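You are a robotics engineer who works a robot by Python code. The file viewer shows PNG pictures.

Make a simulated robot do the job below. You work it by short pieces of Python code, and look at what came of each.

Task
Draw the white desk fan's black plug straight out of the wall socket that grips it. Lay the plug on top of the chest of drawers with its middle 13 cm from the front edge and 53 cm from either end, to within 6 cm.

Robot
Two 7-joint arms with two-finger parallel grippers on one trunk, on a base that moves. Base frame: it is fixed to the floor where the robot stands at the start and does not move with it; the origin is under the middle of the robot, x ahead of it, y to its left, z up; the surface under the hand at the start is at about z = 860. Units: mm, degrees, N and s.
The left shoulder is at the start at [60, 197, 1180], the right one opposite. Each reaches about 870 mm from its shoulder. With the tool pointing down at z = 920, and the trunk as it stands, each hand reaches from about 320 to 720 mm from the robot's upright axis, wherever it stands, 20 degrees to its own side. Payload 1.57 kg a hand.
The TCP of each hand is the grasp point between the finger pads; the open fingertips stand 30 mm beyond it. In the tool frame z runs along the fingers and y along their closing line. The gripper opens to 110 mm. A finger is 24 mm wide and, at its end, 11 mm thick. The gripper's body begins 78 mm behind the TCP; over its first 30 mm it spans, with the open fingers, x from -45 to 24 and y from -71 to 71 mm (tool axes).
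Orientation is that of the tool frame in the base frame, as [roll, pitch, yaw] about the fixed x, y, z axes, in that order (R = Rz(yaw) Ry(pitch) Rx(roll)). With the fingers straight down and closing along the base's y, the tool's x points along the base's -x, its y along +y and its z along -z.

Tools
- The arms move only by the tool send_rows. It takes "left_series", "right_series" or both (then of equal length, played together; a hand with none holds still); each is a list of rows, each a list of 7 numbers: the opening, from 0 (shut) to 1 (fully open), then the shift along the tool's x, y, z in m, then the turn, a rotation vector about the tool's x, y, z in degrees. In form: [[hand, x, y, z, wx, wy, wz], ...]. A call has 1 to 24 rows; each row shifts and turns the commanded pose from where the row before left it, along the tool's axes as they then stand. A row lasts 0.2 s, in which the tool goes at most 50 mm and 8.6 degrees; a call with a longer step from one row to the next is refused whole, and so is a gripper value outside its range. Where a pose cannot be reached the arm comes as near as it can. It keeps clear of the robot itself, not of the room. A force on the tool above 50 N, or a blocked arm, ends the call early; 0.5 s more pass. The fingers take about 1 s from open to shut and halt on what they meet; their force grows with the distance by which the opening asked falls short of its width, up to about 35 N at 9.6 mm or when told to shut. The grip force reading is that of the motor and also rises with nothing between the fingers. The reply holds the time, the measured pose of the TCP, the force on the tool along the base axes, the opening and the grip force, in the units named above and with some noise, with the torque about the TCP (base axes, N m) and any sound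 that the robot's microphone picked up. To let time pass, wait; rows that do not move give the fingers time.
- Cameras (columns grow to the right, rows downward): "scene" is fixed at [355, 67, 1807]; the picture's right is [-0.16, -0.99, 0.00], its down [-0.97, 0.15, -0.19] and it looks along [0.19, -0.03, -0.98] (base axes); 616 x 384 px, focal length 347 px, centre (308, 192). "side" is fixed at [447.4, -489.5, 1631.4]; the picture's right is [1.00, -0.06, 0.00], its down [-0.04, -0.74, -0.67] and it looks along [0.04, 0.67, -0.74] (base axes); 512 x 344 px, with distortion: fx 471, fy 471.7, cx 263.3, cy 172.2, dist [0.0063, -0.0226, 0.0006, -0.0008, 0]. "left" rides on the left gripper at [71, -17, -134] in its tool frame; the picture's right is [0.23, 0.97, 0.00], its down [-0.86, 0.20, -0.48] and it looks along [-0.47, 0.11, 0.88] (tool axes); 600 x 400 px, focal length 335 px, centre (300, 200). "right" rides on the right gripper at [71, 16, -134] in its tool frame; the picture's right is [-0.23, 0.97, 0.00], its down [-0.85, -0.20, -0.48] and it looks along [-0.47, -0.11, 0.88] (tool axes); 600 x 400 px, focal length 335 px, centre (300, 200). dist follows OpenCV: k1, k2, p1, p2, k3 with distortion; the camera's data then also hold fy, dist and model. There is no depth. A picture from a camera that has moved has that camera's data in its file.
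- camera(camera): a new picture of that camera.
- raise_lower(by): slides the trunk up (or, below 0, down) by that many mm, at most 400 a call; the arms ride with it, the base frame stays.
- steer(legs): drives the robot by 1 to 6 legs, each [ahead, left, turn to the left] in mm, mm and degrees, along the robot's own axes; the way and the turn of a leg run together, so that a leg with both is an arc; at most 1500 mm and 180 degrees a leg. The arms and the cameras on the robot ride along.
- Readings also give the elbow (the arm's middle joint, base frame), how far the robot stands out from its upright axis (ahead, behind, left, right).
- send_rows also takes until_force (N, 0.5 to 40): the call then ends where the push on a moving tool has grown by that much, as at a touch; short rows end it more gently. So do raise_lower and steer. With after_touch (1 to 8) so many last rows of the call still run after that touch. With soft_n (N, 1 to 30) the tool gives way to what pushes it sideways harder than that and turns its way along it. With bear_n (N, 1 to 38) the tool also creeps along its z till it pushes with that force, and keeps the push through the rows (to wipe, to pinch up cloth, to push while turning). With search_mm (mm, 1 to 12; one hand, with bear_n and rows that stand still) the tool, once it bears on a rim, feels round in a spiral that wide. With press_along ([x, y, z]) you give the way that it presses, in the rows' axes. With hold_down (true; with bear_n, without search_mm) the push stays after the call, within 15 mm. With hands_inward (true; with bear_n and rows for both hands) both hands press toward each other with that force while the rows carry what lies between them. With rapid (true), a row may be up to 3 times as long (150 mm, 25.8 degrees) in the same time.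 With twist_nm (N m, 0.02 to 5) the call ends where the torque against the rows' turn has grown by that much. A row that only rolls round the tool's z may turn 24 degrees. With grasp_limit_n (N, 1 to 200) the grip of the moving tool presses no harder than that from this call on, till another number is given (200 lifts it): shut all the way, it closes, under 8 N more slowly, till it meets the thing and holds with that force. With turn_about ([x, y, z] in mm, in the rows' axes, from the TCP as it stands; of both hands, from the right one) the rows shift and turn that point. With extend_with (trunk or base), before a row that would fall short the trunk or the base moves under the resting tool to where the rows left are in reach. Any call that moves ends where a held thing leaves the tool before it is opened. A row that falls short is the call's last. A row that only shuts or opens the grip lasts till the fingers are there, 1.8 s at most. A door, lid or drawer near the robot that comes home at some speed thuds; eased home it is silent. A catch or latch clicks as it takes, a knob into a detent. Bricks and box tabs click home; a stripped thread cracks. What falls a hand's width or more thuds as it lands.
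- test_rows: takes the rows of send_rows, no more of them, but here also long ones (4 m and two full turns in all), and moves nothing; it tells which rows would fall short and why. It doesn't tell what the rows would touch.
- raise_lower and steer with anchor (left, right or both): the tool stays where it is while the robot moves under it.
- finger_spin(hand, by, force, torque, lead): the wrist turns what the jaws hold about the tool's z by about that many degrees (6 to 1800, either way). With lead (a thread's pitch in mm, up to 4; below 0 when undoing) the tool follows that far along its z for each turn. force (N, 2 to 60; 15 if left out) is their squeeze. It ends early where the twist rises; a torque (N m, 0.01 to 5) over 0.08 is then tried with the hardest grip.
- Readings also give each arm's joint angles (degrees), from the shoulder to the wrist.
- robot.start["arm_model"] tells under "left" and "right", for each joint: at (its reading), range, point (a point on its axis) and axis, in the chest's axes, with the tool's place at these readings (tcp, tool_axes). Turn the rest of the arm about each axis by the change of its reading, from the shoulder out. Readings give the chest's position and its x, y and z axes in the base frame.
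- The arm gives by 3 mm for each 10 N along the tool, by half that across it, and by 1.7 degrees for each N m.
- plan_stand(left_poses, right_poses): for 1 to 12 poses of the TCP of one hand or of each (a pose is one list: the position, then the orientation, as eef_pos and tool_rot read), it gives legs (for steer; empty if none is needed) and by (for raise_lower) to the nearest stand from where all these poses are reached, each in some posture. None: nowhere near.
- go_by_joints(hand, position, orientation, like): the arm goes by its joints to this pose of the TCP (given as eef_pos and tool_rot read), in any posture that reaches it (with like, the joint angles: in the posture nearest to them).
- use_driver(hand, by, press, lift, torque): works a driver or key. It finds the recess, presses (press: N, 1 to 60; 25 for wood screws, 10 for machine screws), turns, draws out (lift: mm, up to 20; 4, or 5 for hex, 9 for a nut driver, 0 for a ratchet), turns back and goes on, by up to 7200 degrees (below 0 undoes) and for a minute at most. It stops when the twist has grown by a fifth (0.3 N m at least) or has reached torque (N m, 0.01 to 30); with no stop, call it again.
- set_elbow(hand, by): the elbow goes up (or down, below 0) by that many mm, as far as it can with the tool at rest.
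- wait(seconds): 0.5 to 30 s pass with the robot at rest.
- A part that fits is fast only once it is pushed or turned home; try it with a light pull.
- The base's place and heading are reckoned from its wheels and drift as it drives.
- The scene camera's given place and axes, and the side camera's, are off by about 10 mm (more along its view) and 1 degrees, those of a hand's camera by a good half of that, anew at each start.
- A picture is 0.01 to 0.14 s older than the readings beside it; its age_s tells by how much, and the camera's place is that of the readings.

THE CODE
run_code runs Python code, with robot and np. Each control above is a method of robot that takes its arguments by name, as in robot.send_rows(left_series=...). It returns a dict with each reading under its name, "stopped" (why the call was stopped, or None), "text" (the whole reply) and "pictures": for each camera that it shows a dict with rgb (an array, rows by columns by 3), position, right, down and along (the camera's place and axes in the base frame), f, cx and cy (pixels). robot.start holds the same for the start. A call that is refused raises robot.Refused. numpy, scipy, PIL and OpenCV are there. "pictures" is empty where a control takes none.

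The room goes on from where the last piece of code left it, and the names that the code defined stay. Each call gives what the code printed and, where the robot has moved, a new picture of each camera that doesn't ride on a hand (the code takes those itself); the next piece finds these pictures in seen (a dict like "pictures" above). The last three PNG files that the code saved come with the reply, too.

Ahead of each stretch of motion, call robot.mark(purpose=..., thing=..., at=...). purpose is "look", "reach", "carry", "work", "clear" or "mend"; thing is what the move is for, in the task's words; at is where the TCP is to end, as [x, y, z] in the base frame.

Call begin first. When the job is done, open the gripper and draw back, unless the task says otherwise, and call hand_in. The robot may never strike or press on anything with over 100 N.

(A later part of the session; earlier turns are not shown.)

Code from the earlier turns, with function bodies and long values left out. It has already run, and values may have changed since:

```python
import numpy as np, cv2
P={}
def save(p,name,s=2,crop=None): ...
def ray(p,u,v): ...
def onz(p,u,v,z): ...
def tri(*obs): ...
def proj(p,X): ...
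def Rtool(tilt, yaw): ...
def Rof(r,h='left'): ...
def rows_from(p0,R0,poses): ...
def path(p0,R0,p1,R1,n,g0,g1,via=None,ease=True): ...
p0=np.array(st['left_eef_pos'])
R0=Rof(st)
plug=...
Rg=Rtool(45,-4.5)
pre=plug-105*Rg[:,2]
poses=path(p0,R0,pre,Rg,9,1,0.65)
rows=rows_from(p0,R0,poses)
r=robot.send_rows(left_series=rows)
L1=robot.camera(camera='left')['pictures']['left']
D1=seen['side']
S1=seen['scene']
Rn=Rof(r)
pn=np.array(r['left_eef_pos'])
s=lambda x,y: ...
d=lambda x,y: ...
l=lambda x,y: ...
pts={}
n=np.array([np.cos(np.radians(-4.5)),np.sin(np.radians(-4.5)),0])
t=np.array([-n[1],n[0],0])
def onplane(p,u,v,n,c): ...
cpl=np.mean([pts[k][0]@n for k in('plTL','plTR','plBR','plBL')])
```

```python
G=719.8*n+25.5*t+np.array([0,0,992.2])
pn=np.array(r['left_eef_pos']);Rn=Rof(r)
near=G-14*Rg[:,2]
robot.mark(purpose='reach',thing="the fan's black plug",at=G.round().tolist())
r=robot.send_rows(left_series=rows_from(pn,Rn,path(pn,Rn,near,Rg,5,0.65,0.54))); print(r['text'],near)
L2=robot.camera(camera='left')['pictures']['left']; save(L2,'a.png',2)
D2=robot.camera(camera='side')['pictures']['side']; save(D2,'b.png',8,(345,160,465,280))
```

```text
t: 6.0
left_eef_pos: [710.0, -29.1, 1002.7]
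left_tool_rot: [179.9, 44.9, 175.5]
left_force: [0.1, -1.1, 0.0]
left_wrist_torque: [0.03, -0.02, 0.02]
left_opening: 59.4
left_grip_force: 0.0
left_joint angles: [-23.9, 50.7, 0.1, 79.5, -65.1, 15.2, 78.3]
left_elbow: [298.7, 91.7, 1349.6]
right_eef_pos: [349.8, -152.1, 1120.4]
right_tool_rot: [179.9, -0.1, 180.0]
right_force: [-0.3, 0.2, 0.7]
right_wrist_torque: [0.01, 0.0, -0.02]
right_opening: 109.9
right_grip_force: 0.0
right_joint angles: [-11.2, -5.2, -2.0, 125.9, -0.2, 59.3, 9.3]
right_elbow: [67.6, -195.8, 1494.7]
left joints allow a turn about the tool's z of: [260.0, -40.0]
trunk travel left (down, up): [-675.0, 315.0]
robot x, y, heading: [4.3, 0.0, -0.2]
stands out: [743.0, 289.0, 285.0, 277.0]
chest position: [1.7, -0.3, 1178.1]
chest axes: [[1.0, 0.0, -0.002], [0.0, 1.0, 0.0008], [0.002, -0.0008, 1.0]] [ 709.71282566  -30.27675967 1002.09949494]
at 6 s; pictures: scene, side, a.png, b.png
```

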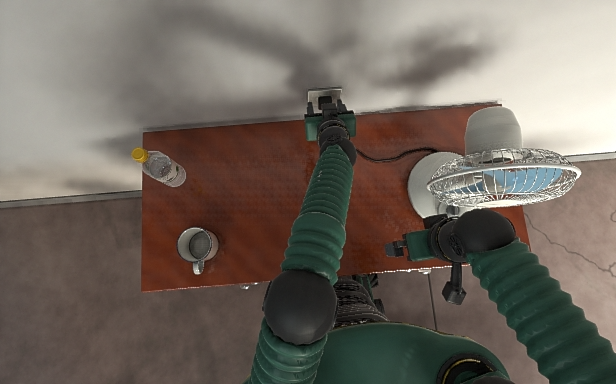

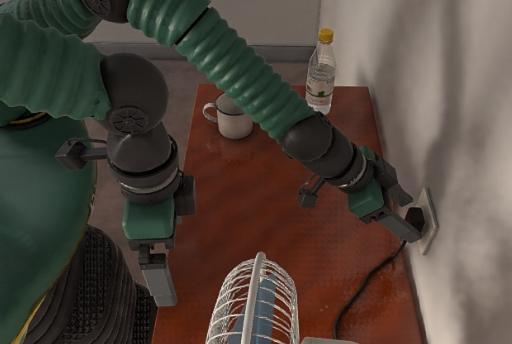

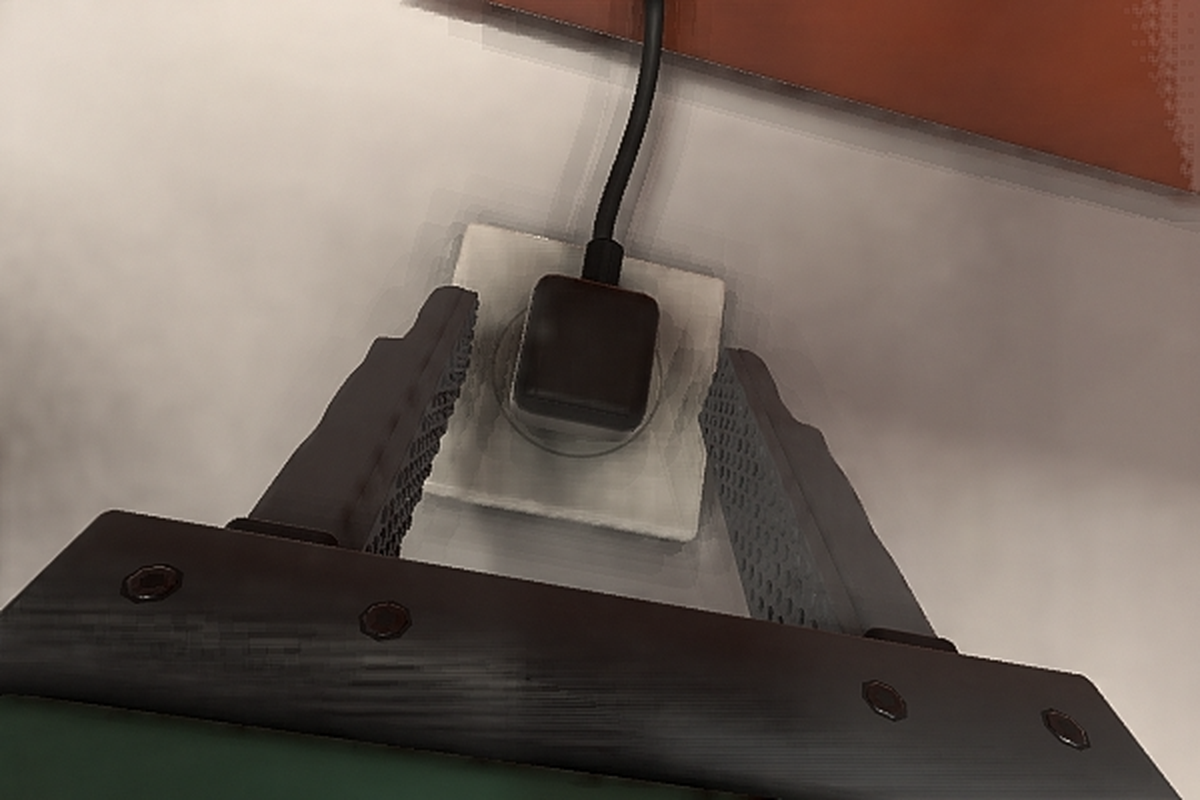

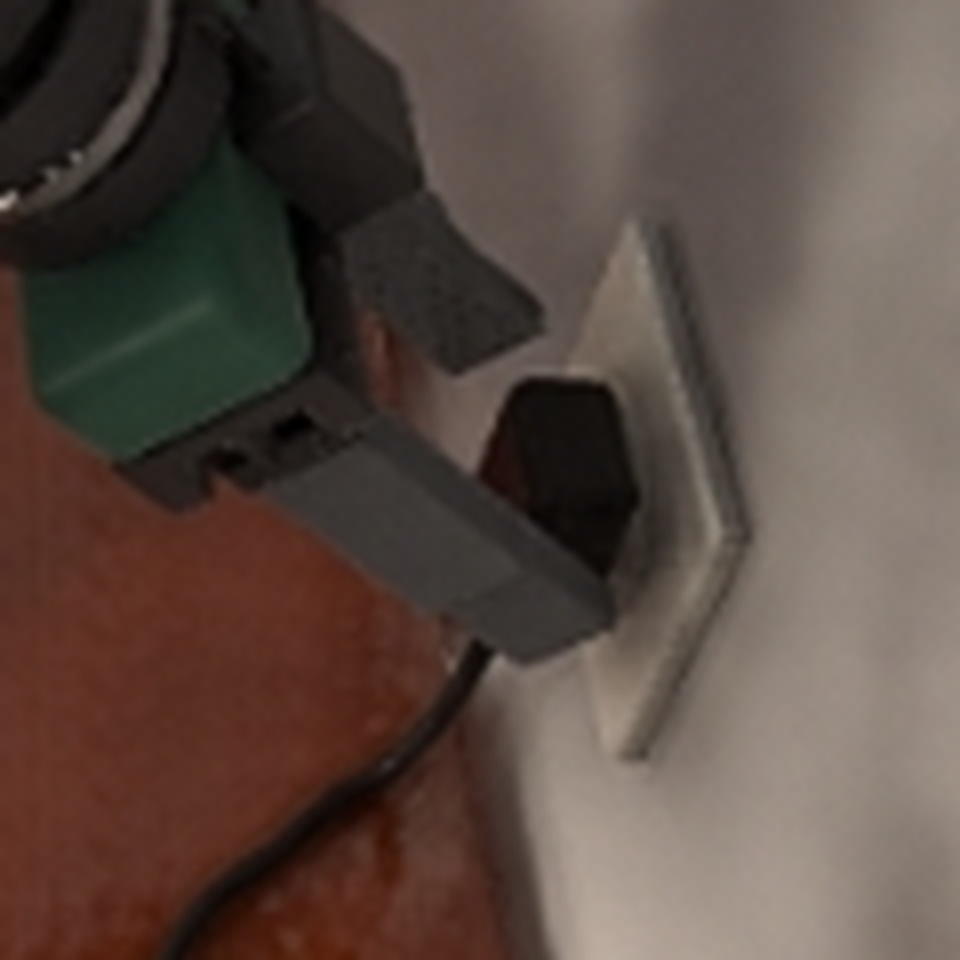

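```python
l2=lambda x,y:(L2,x/2-1.5,y/2-5)
for nm,(x,y),(x1,y1) in [('BR',(467,224),(250,138)),('BL',(725,279),(912,292)),('TL',(696,540),(838,925))]:
    X,e=tri(l2(x,y),l(x1,y1)); Y=onplane(*l2(x,y),n,cpl); print(nm,round(X@n,1),round(X@t,1),X[2],e,'on plane',round(Y@t,1),round(Y[2],1))
for nm,(x,y),off in [('fR',(521,338),20),('fL',(654,360),20),('circle',(577,378),0)]:
    X=onplane(*l2(x,y),n,cpl-off); print(nm,round(X@t,1),X[2].round(1))
pn=np.array(r['left_eef_pos']);Rn=Rof(r)
print('tcp',pn@n,pn@t,pn[2])
for sy in (-1,1):
    X=pn+Rn@np.array([-12,sy*29.7,30]); print(X@n,X@t,X[2],(proj(L2,X)+[1.5,5])*2,(proj(D2,X)-[345,160])*8+[-22,7])
```

```text
BR 736.0 -16.1 948.0 [1.2, 1.2] on plane -19.7 937.8
BL 776.8 71.5 921.3 [0.8, 0.8] on plane 63.7 936.1
TL 756.0 66.6 1019.6 [1.2, 1.2] on plane 64.3 1020.4
fR 4.4 979.0
fL 40.8 977.1
circle 22.4 979.7
tcp 710.0944666362011 26.695663555135884 1002.7
739.8072492930947 -2.9519313582118096 989.8835783996374 [484.99699322 379.26731185] [607.05698976 575.07408279]
739.7340698192005 56.44797817043748 989.957013764959 [695.34949304 422.74289506] [549.52486981 347.03057943]
at 6 s; pictures: none, as the robot has not moved
```

```python
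G=719.8*n+23.7*t+np.array([0,0,992.2])
robot.mark(purpose='reach',thing="the fan's black plug",at=G.round().tolist())
r=robot.send_rows(left_series=rows_from(pn,Rn,path(pn,Rn,G,Rn,4,0.54,0.45,ease=False)),until_force=4); print(r['text'])
if r['stopped'] is None:
    r=robot.send_rows(left_series=[[0,0,0,0,0,0,0]]); print(r['text'])
L3=robot.camera(camera='left')['pictures']['left']; save(L3,'a.png',2)
D3=robot.camera(camera='side')['pictures']['side']; save(D3,'b.png',8,(345,160,465,280))
```

```text
t: 7.4
left_eef_pos: [720.5, -31.7, 993.7]
left_tool_rot: [180.0, 45.3, 175.5]
left_force: [0.0, 0.2, 0.6]
left_wrist_torque: [-0.03, -0.01, 0.05]
left_opening: 49.3
left_grip_force: 0.0
left_joint angles: [-23.8, 53.5, 0.2, 76.1, -64.8, 15.4, 77.9]
left_elbow: [305.4, 86.7, 1337.0]
right_eef_pos: [349.8, -151.9, 1120.4]
right_tool_rot: [179.9, -0.1, 180.0]
right_force: [0.0, 0.0, 0.5]
right_wrist_torque: [0.0, -0.03, -0.03]
right_opening: 109.9
right_grip_force: 0.1
right_joint angles: [-11.1, -5.2, -2.0, 125.9, -0.2, 59.3, 9.3]
right_elbow: [67.6, -195.8, 1494.7]
left joints allow a turn about the tool's z of: [250.0, -50.0]
trunk travel left (down, up): [-675.0, 315.0]
robot x, y, heading: [4.3, 0.0, -0.2]
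stands out: [752.0, 289.0, 285.0, 277.0]
chest position: [1.5, 0.0, 1178.2]
chest axes: [[1.0, 0.0, -0.0019], [0.0, 1.0, 0.0006], [0.0019, -0.0006, 1.0]]
t: 8.5
left_eef_pos: [720.4, -30.4, 992.7]
left_tool_rot: [-179.9, 45.2, 175.8]
left_force: [-0.8, 1.9, 1.3]
left_mean force: [-1.03, 1.27, 0.49]
left_wrist_torque: [-0.04, -0.04, 0.03]
left_opening: 35.1
left_grip_force: 35.1
left_joint angles: [-23.6, 53.6, 0.4, 76.1, -64.5, 15.5, 77.6]
left_elbow: [306.3, 86.6, 1337.0]
right_eef_pos: [349.7, -151.5, 1120.5]
right_tool_rot: [180.0, -0.1, 180.0]
right_force: [-0.3, 0.0, -0.3]
right_mean force: [-0.22, 0.02, -0.23]
right_wrist_torque: [0.05, -0.02, 0.0]
right_opening: 109.9
right_grip_force: 0.1
right_joint angles: [-11.1, -5.2, -2.0, 125.9, -0.2, 59.3, 9.3]
right_elbow: [67.6, -195.8, 1494.7]
left joints allow a turn about the tool's z of: [250.0, -50.0]
trunk travel left (down, up): [-675.0, 315.0]
robot x, y, heading: [4.3, 0.0, -0.2]
stands out: [752.0, 289.0, 285.0, 276.0]
chest position: [1.4, 0.3, 1178.2]
chest axes: [[1.0, 0.0, -0.0018], [0.0, 1.0, 0.0003], [0.0018, -0.0003, 1.0]]
at 9 s; pictures: scene, side, a.png, b.png
```

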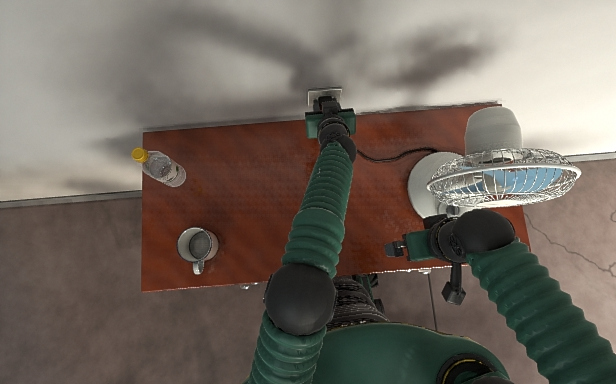

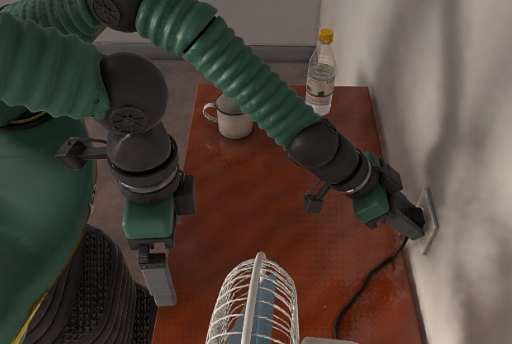

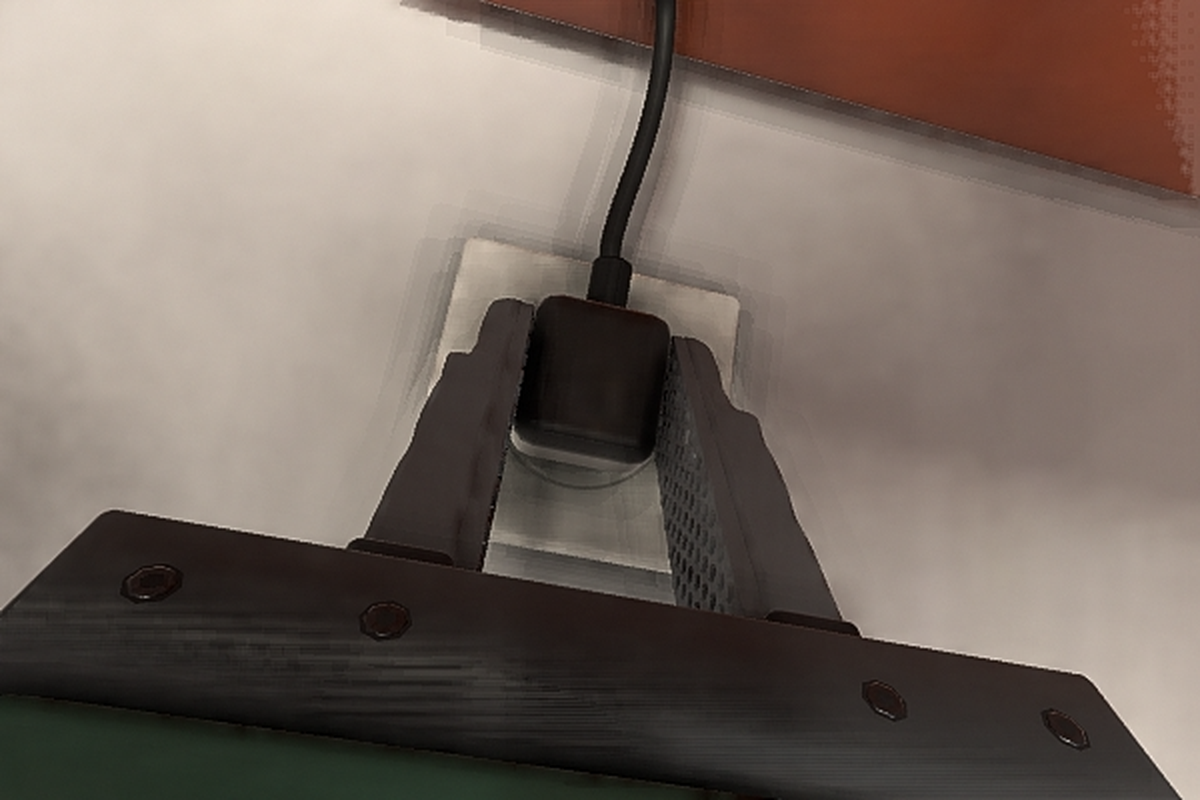

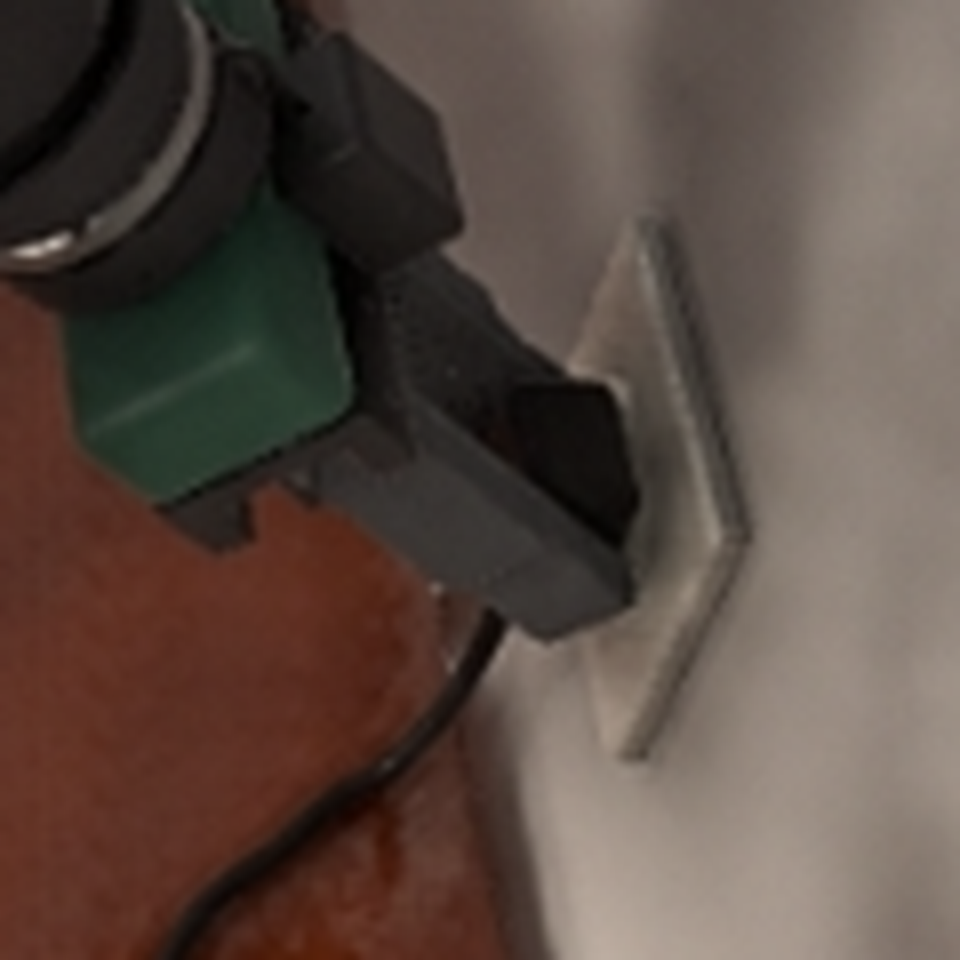

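```python
pg=np.array(r['left_eef_pos']);Rgm=Rof(r)
steps=[2]*6+[3]*6+[4,5,6,6,4]
cum=np.cumsum(steps)
poses=[(0,pg-c*n,Rgm) for c in cum]
robot.mark(purpose='work',thing="the fan's black plug",at=poses[-1][1].round().tolist())
r=robot.send_rows(left_series=rows_from(pg,Rgm,poses)); print(r['text'])
L4=robot.camera(camera='left')['pictures']['left']; save(L4,'a.png',2)
D4=robot.camera(camera='side')['pictures']['side']; save(D4,'b.png',8,(325,160,445,280))
```

```text
t: 12.7
left_eef_pos: [667.3, -28.4, 992.3]
left_tool_rot: [-180.0, 45.1, 175.7]
left_force: [0.0, 0.2, -1.5]
left_wrist_torque: [-0.01, -0.02, 0.05]
left_opening: 35.1
left_grip_force: 34.5
left_joint angles: [-28.7, 45.9, -3.7, 91.9, -91.2, 13.4, 108.9]
left_elbow: [277.1, 80.7, 1369.5]
right_eef_pos: [350.0, -152.0, 1120.4]
right_tool_rot: [179.9, -0.1, 180.0]
right_force: [-0.4, -0.3, -0.3]
right_wrist_torque: [-0.03, 0.0, 0.0]
right_opening: 109.9
right_grip_force: 0.1
right_joint angles: [-11.1, -5.2, -2.0, 125.9, -0.2, 59.4, 9.3]
right_elbow: [67.6, -195.8, 1494.7]
left joints allow a turn about the tool's z of: [20.0, -60.0]
trunk travel left (down, up): [-675.0, 315.0]
robot x, y, heading: [4.3, 0.0, -0.2]
stands out: [698.0, 290.0, 287.0, 277.0]
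chest position: [1.8, -0.1, 1177.8]
chest axes: [[1.0, 0.0, -0.0021], [0.0, 1.0, 0.0007], [0.0021, -0.0007, 1.0]]
heard: pop
at 13 s; pictures: scene, side, a.png, b.png
```

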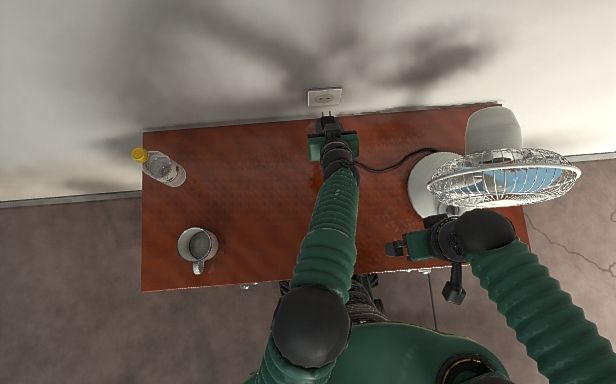

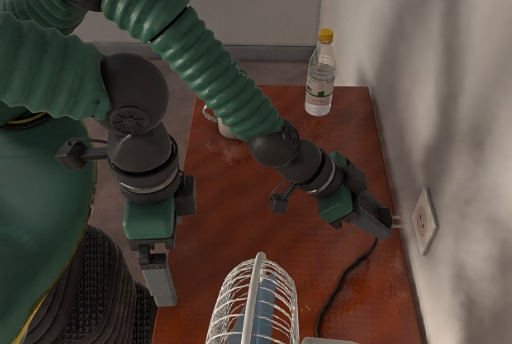

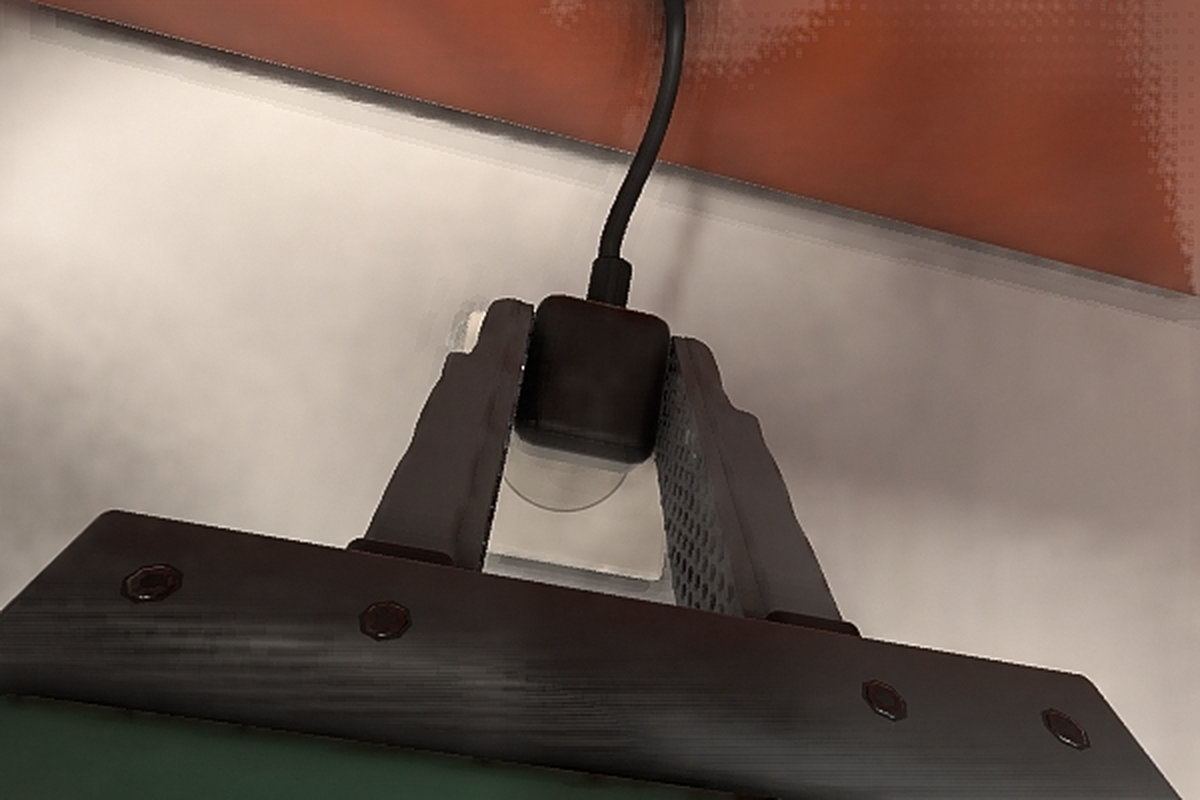

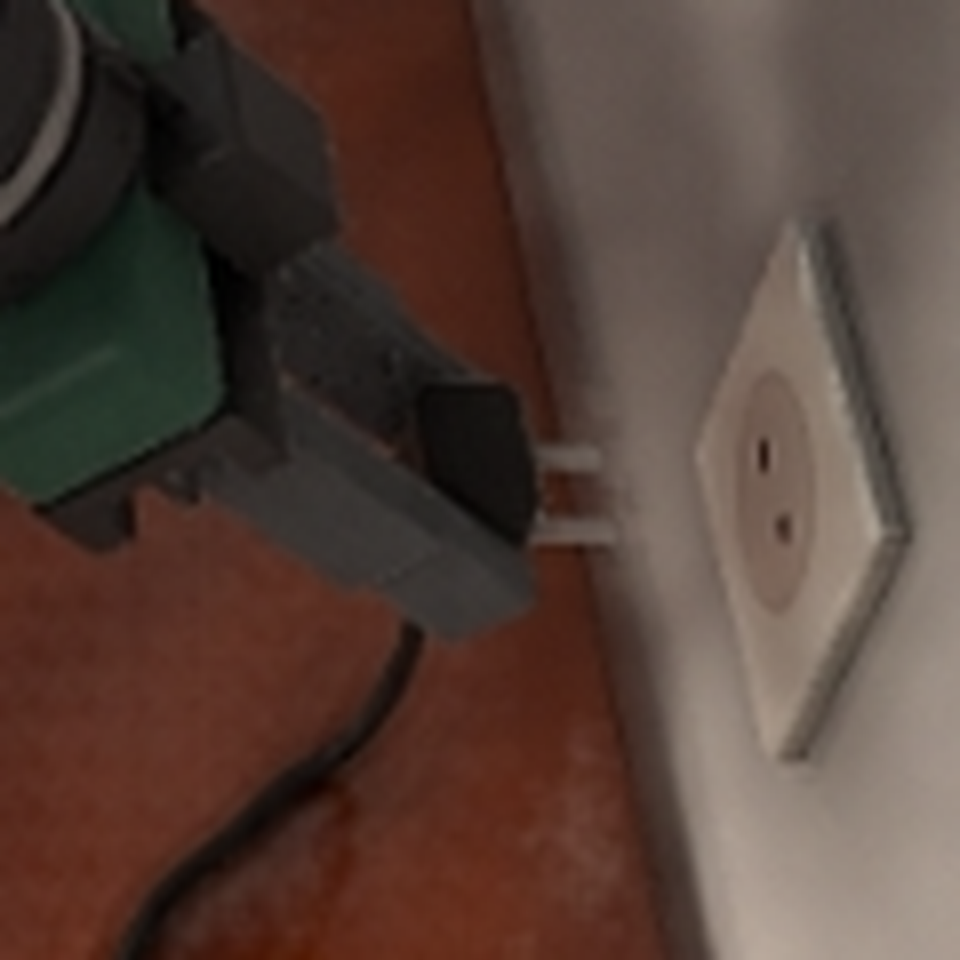

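```python
S4=seen['scene']
save(S4,'a.png',6,(300,90,540,290))
sc=lambda u,v:(S4,u-2.6,v-1.4)
dc=lambda u,v:(D4,u+2.75,v-0.9)
print('FL',tri(sc(353/2.5,730/2.5),dc(594/3,254/3)),'BL',tri(sc(358/2.5,332/2.5),dc(1104/3,261/3)))
for z in (855,860):
    FL=onz(*sc(353/2.5,730/2.5),z);BL=onz(*sc(358/2.5,332/2.5),z);BR=onz(*sc(1253/2.5,261/2.5),z);RE=onz(*sc(1326/2.5,625/2.5),z);FE=onz(*sc(1160/2.5,665/2.5),z)
    print(z,[(round(X@n),round(X@t)) for X in (FL,BL,BR,RE,FE)])
Rr=P['right']
for z in (855,860):
    print(z,'right cam',[(round(X@n),round(X@t)) for X in (onz(Rr,0,147/2,z),onz(Rr,440,1,z),onz(Rr,1,300/2,z),onz(Rr,127/2,497/2,z))],
      'left cam',[(round(X@n),round(X@t)) for X in (onz(P['left'],600-1.5,120-5,z),onz(P['left'],1063/2-1.5,425/2-5,z))])
pn=np.array(r['left_eef_pos']);Rn=Rof(r)
plug_t=Rgm.T@(740*n+24*t+np.array([0,0,978.5])-pg); pin_t=Rgm.T@(771*n+24*t+np.array([0,0,976.5])-pg); slv_t=Rgm.T@(745*n+24*t+np.array([0,0,940.6])-pg)
print(plug_t,pin_t,slv_t)
for hd in (60,85):
    Rp=Rtool(99,hd)
    print([round((Rp@v)[2],1) for v in (plug_t,pin_t,slv_t,np.array([12,0,30]),np.array([-12,0,30]))])
    tgt=np.array([430,-13,0.]); T=tgt-Rp@plug_t; T[2]=860-(Rp@pin_t)[2]
    poses=path(pn,Rn,T+[0,0,20],Rp,16,0,0,via=[470,-15,985])+[(0,T,Rp)]
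    print(hd,T,robot.test_rows(left_series=rows_from(pn,Rn,poses))['text'])
```

```text
FL (array([343.1, 519.6, 862.6]), [0.2, 0.2]) BL (array([787.7, 486.9, 859.1]), [1.6, 1.6])
855 [(301, 549), (747, 549), (752, -499), (328, -501), (300, -315)]
860 [(301, 546), (745, 546), (750, -496), (328, -498), (301, -313)]
855 right cam [(291, -455), (295, 33), (376, -506), (531, -502)] left cam [(473, 545), (603, 545)]
860 right cam [(291, -450), (295, 31), (374, -501), (528, -497)] left cam [(474, 541), (602, 541)]
[-3.61071935 -2.27585737 23.7923237 ] [-24.03493895  -2.39732144  47.19823107] [19.75888881 -2.24923496 54.04576492]
[np.float64(-24.1), np.float64(-50.4), np.float64(-50.3), np.float64(-27.8), np.float64(-31.5)]
60 [428.10688671 -11.72725365 910.37703534] every row is in reach
[np.float64(-24.1), np.float64(-50.4), np.float64(-50.3), np.float64(-27.8), np.float64(-31.5)]
85 [427.74637084 -12.64656432 910.37703534] every row is in reach
at 13 s; pictures: scene, side, a.png
```

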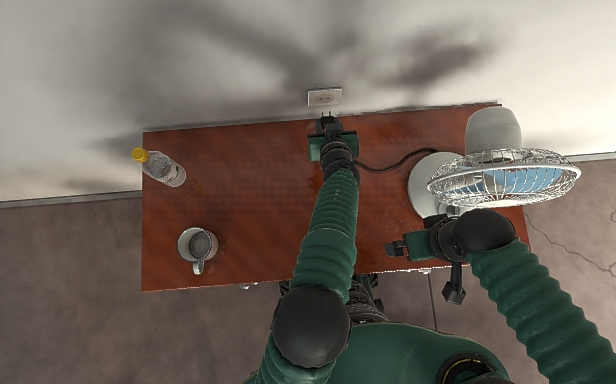

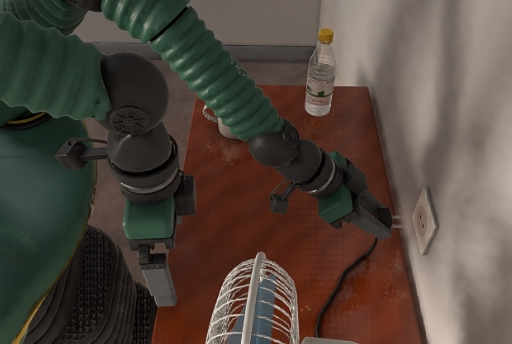

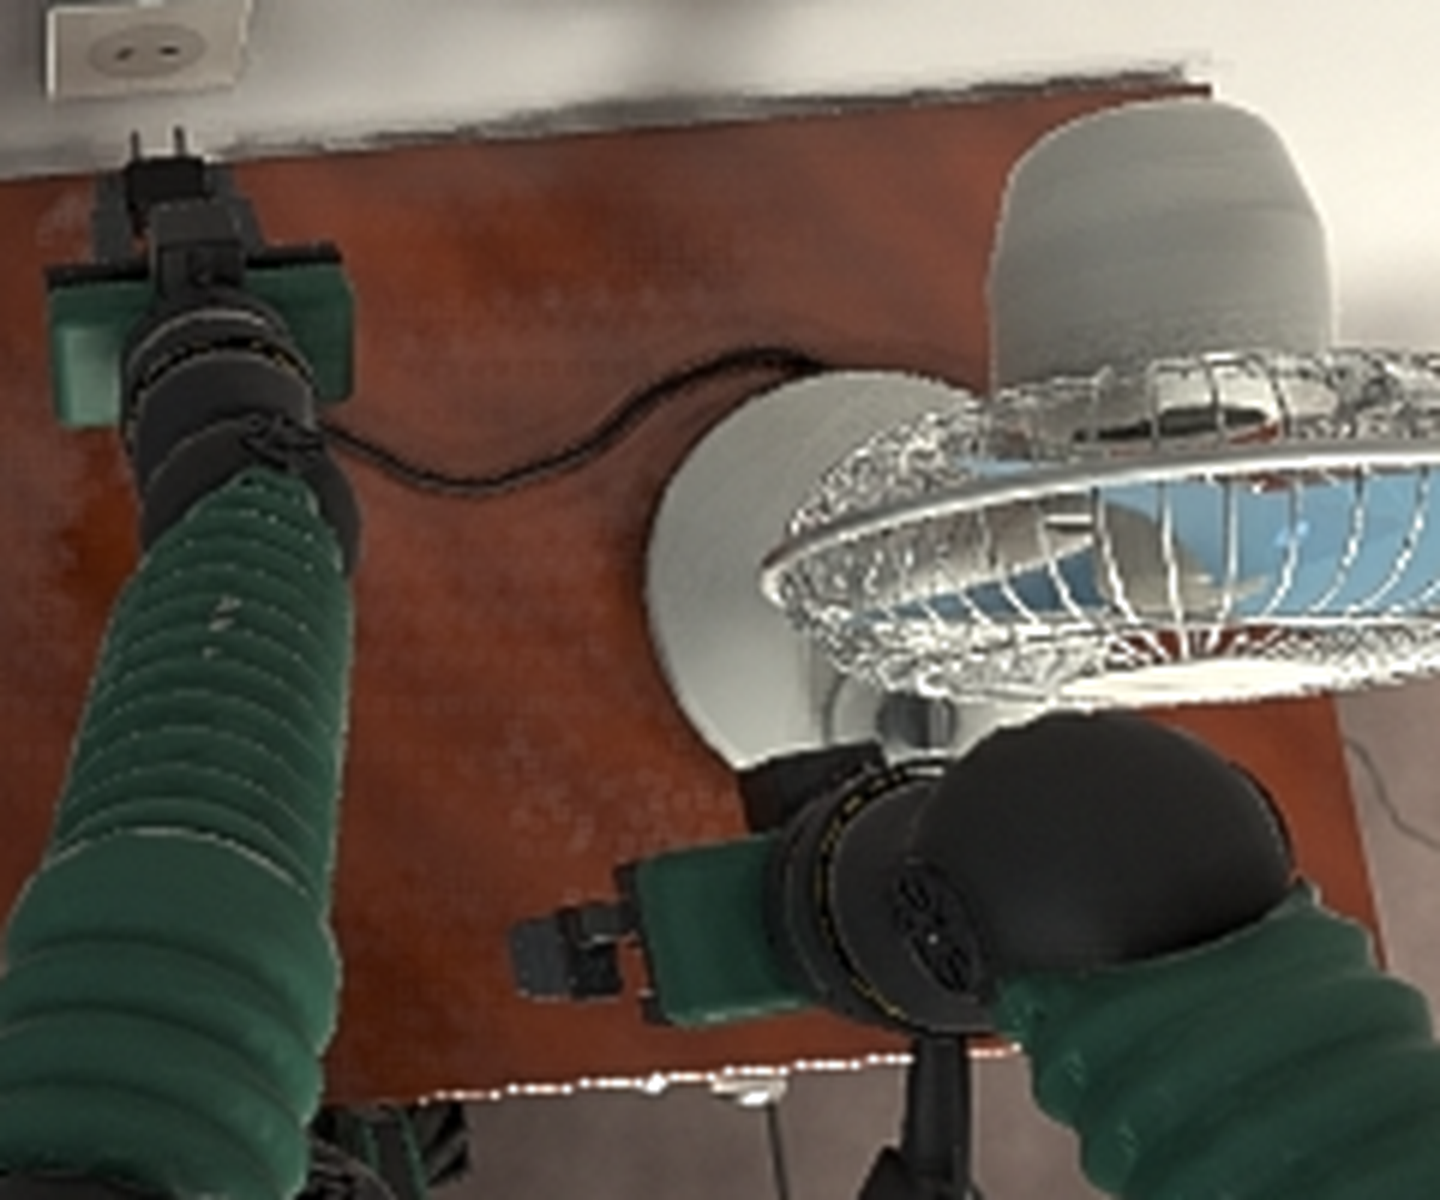

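```python
Rp=Rtool(99,80)
tgt=428*n+23.5*t; T=tgt-Rp@plug_t; T[2]=860-(Rp@pin_t)[2]
poses=path(pn,Rn,T+[0,0,18],Rp,18,0,0,via=[470,-12,985])
robot.mark(purpose='carry',thing="the fan's black plug",at=T.round().tolist())
r=robot.send_rows(left_series=rows_from(pn,Rn,poses)); print(r['text'],T)
L5=robot.camera(camera='left')['pictures']['left']; save(L5,'a.png',2)
D5=robot.camera(camera='side')['pictures']['side']; save(D5,'b.png',4,(130,110,400,344))
```

```text
t: 16.9
left_eef_pos: [426.1, -7.2, 928.3]
left_tool_rot: [-179.8, -9.0, -99.8]
left_force: [1.2, 1.0, 1.3]
left_wrist_torque: [0.04, -0.11, 0.05]
left_opening: 35.1
left_grip_force: 35.6
left_joint angles: [-1.6, 39.0, 27.8, 112.0, -16.4, 30.9, 117.6]
left_elbow: [277.8, 176.3, 1401.5]
right_eef_pos: [348.9, -150.5, 1120.3]
right_tool_rot: [180.0, -0.1, 180.0]
right_force: [0.3, -1.3, 0.6]
right_wrist_torque: [0.0, 0.01, 0.0]
right_opening: 109.9
right_grip_force: 0.0
right_joint angles: [-11.1, -5.2, -2.0, 125.8, -0.2, 59.3, 9.3]
right_elbow: [67.6, -195.8, 1494.7]
left joints allow a turn about the tool's z of: [330.0, -80.0]
trunk travel left (down, up): [-675.0, 315.0]
robot x, y, heading: [4.3, 0.0, -0.2]
stands out: [488.0, 289.0, 266.0, 276.0]
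chest position: [1.8, 0.4, 1178.7]
chest axes: [[1.0, 0.0, -0.0019], [0.0, 1.0, -0.0002], [0.0019, 0.0002, 1.0]] [426.31015811  -9.60442815 910.37703534]
at 17 s; pictures: scene, side, a.png, b.png
```

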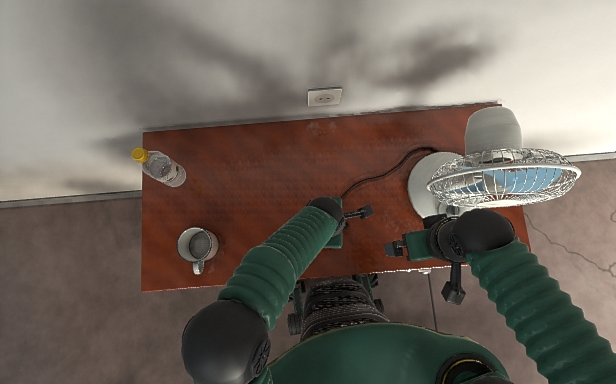

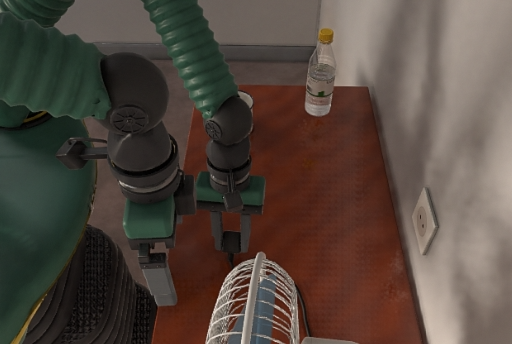

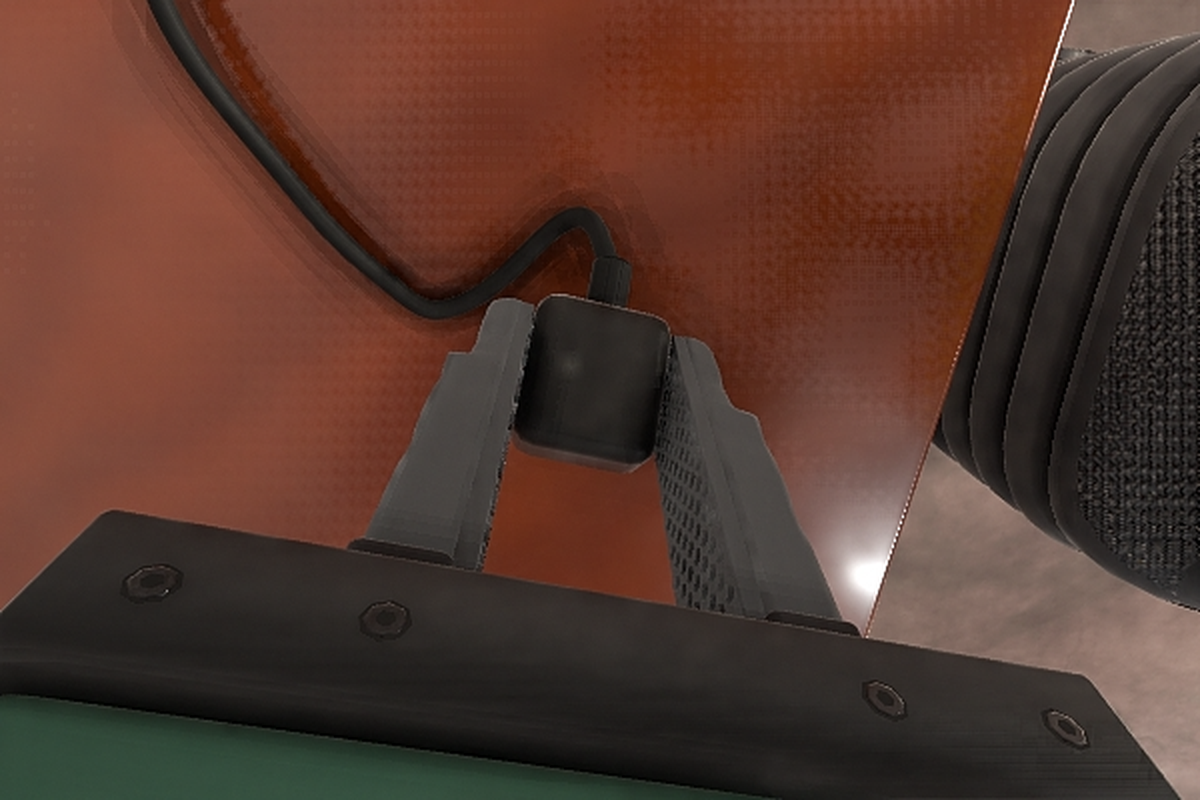

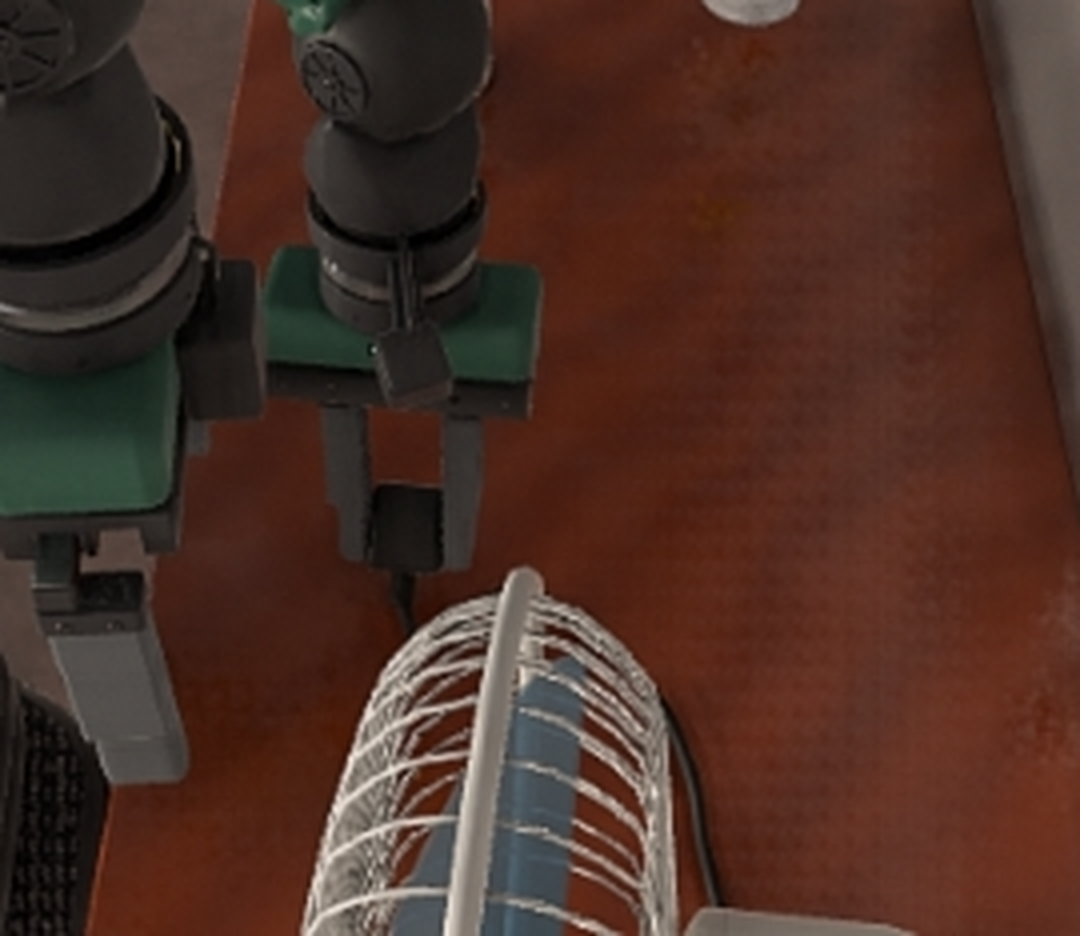

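```python
pn=np.array(r['left_eef_pos']);Rn=Rof(r)
poses=[(0,pn-[0,0,c],Rn) for c in np.cumsum([4,4,3,3,2,2,2,2,2,2,2,2])]
r=robot.send_rows(left_series=rows_from(pn,Rn,poses),until_force=3); print(r['text'])
L6=robot.camera(camera='left')['pictures']['left']; save(L6,'a.png',2)
D6=robot.camera(camera='side')['pictures']['side']; save(D6,'b.png',8,(180,190,290,300))
```

```text
t: 18.0
left_eef_pos: [425.2, -8.5, 925.5]
left_tool_rot: [-179.8, -9.0, -99.9]
left_force: [0.7, 1.6, 3.4]
left_wrist_torque: [-0.04, -0.08, 0.04]
left_opening: 35.1
left_grip_force: 35.0
left_joint angles: [-1.8, 39.5, 27.5, 112.1, -16.4, 30.4, 117.4]
left_elbow: [281.6, 173.6, 1400.7]
right_eef_pos: [348.6, -150.8, 1120.3]
right_tool_rot: [180.0, -0.1, 180.0]
right_force: [-0.6, 0.2, -0.1]
right_wrist_torque: [0.0, 0.0, 0.02]
right_opening: 109.9
right_grip_force: 0.0
right_joint angles: [-11.1, -5.1, -2.0, 125.8, -0.2, 59.4, 9.3]
right_elbow: [68.9, -197.5, 1492.1]
left joints allow a turn about the tool's z of: [330.0, -80.0]
trunk travel left (down, up): [-675.0, 315.0]
robot x, y, heading: [4.3, 0.0, -0.2]
stands out: [487.0, 289.0, 266.0, 276.0]
chest position: [1.5, 0.1, 1178.7]
chest axes: [[1.0, 0.0, -0.0016], [0.0, 1.0, 0.0001], [0.0016, -0.0001, 1.0]]
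stopped in row 3 (left hand): the force on the tool changed by as much as was asked; the commanded pose now lies on the row's line, as far along as the tool got
at 18 s; pictures: scene, side, a.png, b.png
```

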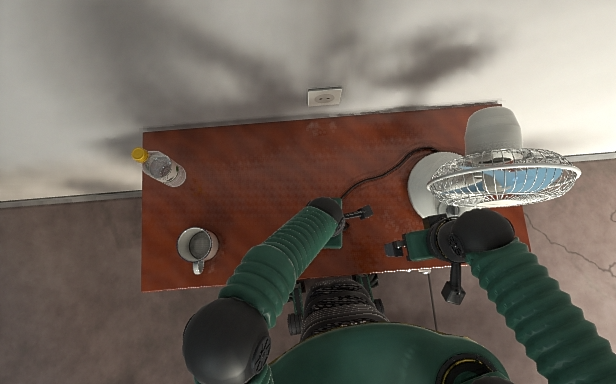

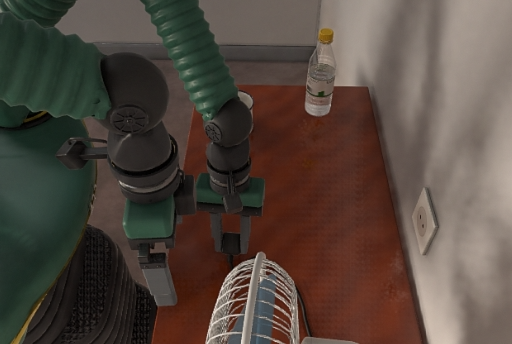

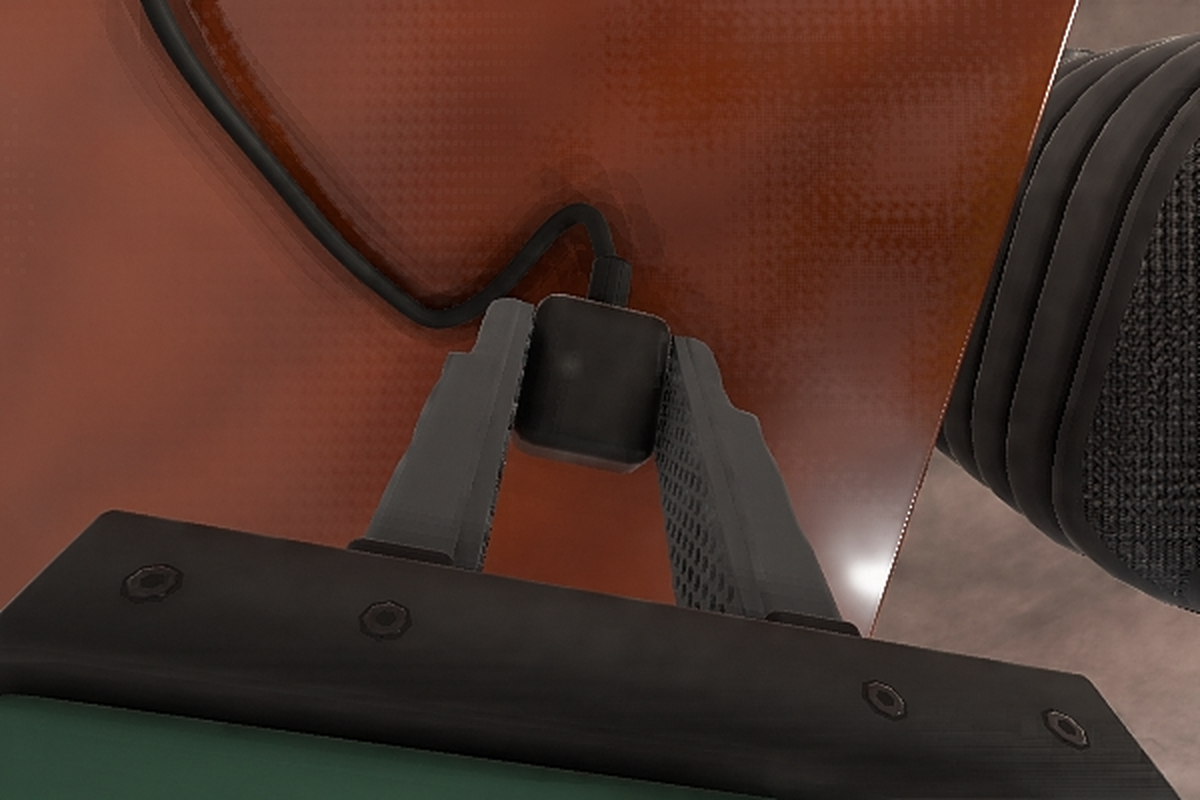

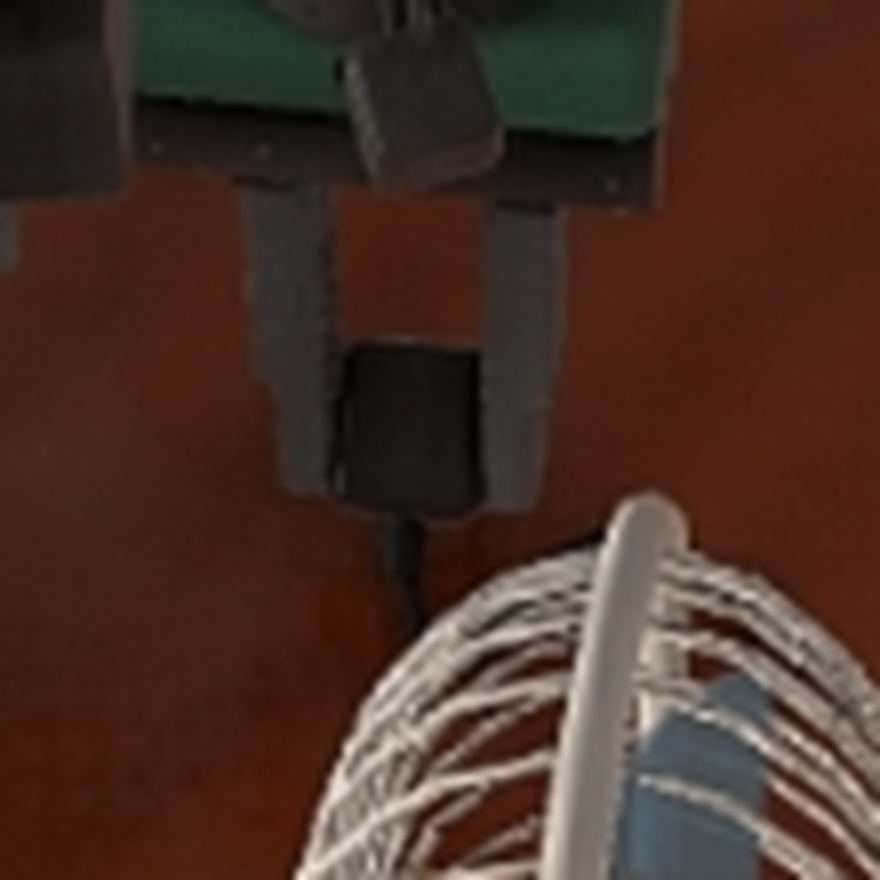

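```python
w=robot.wait(seconds=0.5); print(w['left_eef_pos'],w.get('left_mean force'),w['left_force'],w['left_wrist_torque'])
pn=np.array(w['left_eef_pos']);Rn=Rof(w)
l6=lambda x,y:(L6,x/2-1.5,y/2-5)
for z in (850,860,870,876):
    print(z,'edge n',[round(onz(*l6(*q),z)@n,1) for q in [(1079,2),(935,452),(873,635)]],'cord',[onz(*l6(*q),z+3)[:2].round().tolist() for q in [(600,235),(580,212),(530,255),(437,318),(300,200),(150,5)]])
print('sleeve',pn+Rn@slv_t,'pin',pn+Rn@pin_t,'plug',pn+Rn@plug_t)
S6=robot.camera(camera='scene')['pictures']['scene']
print('scene cord',[onz(S6,u-2.6,v-1.4,863)[:2].round().tolist() for u,v in [(343,196),(360,182),(385,175)]])
save(S6,'a.png',8,(300,135,440,255))
```

```text
[425.2, -8.5, 925.5] [1.0, 1.24, 2.56] [0.4, 1.0, 3.3] [-0.03, -0.06, 0.07]
850 edge n [np.float64(297.0), np.float64(297.2), np.float64(298.6)] cord [[424.0, -40.0], [430.0, -47.0], [446.0, -33.0], [475.0, -12.0], [515.0, -46.0], [550.0, -95.0]]
860 edge n [np.float64(303.3), np.float64(303.5), np.float64(304.9)] cord [[424.0, -41.0], [430.0, -47.0], [445.0, -34.0], [473.0, -14.0], [511.0, -47.0], [545.0, -94.0]]
870 edge n [np.float64(309.7), np.float64(309.8), np.float64(311.1)] cord [[425.0, -42.0], [431.0, -48.0], [444.0, -35.0], [471.0, -16.0], [507.0, -47.0], [539.0, -92.0]]
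876 edge n [np.float64(313.5), np.float64(313.6), np.float64(314.9)] cord [[425.0, -42.0], [431.0, -48.0], [444.0, -36.0], [470.0, -17.0], [504.0, -47.0], [536.0, -91.0]]
sleeve [422.79289563 -36.47162983 875.21867918] pin [430.53614483   7.17289438 875.13151386] plug [427.49722136  -9.05767192 901.44374793]
scene cord [[513.0, -49.0], [544.0, -103.0], [553.0, -175.0]]
at 18 s; pictures: scene, side, a.png
```

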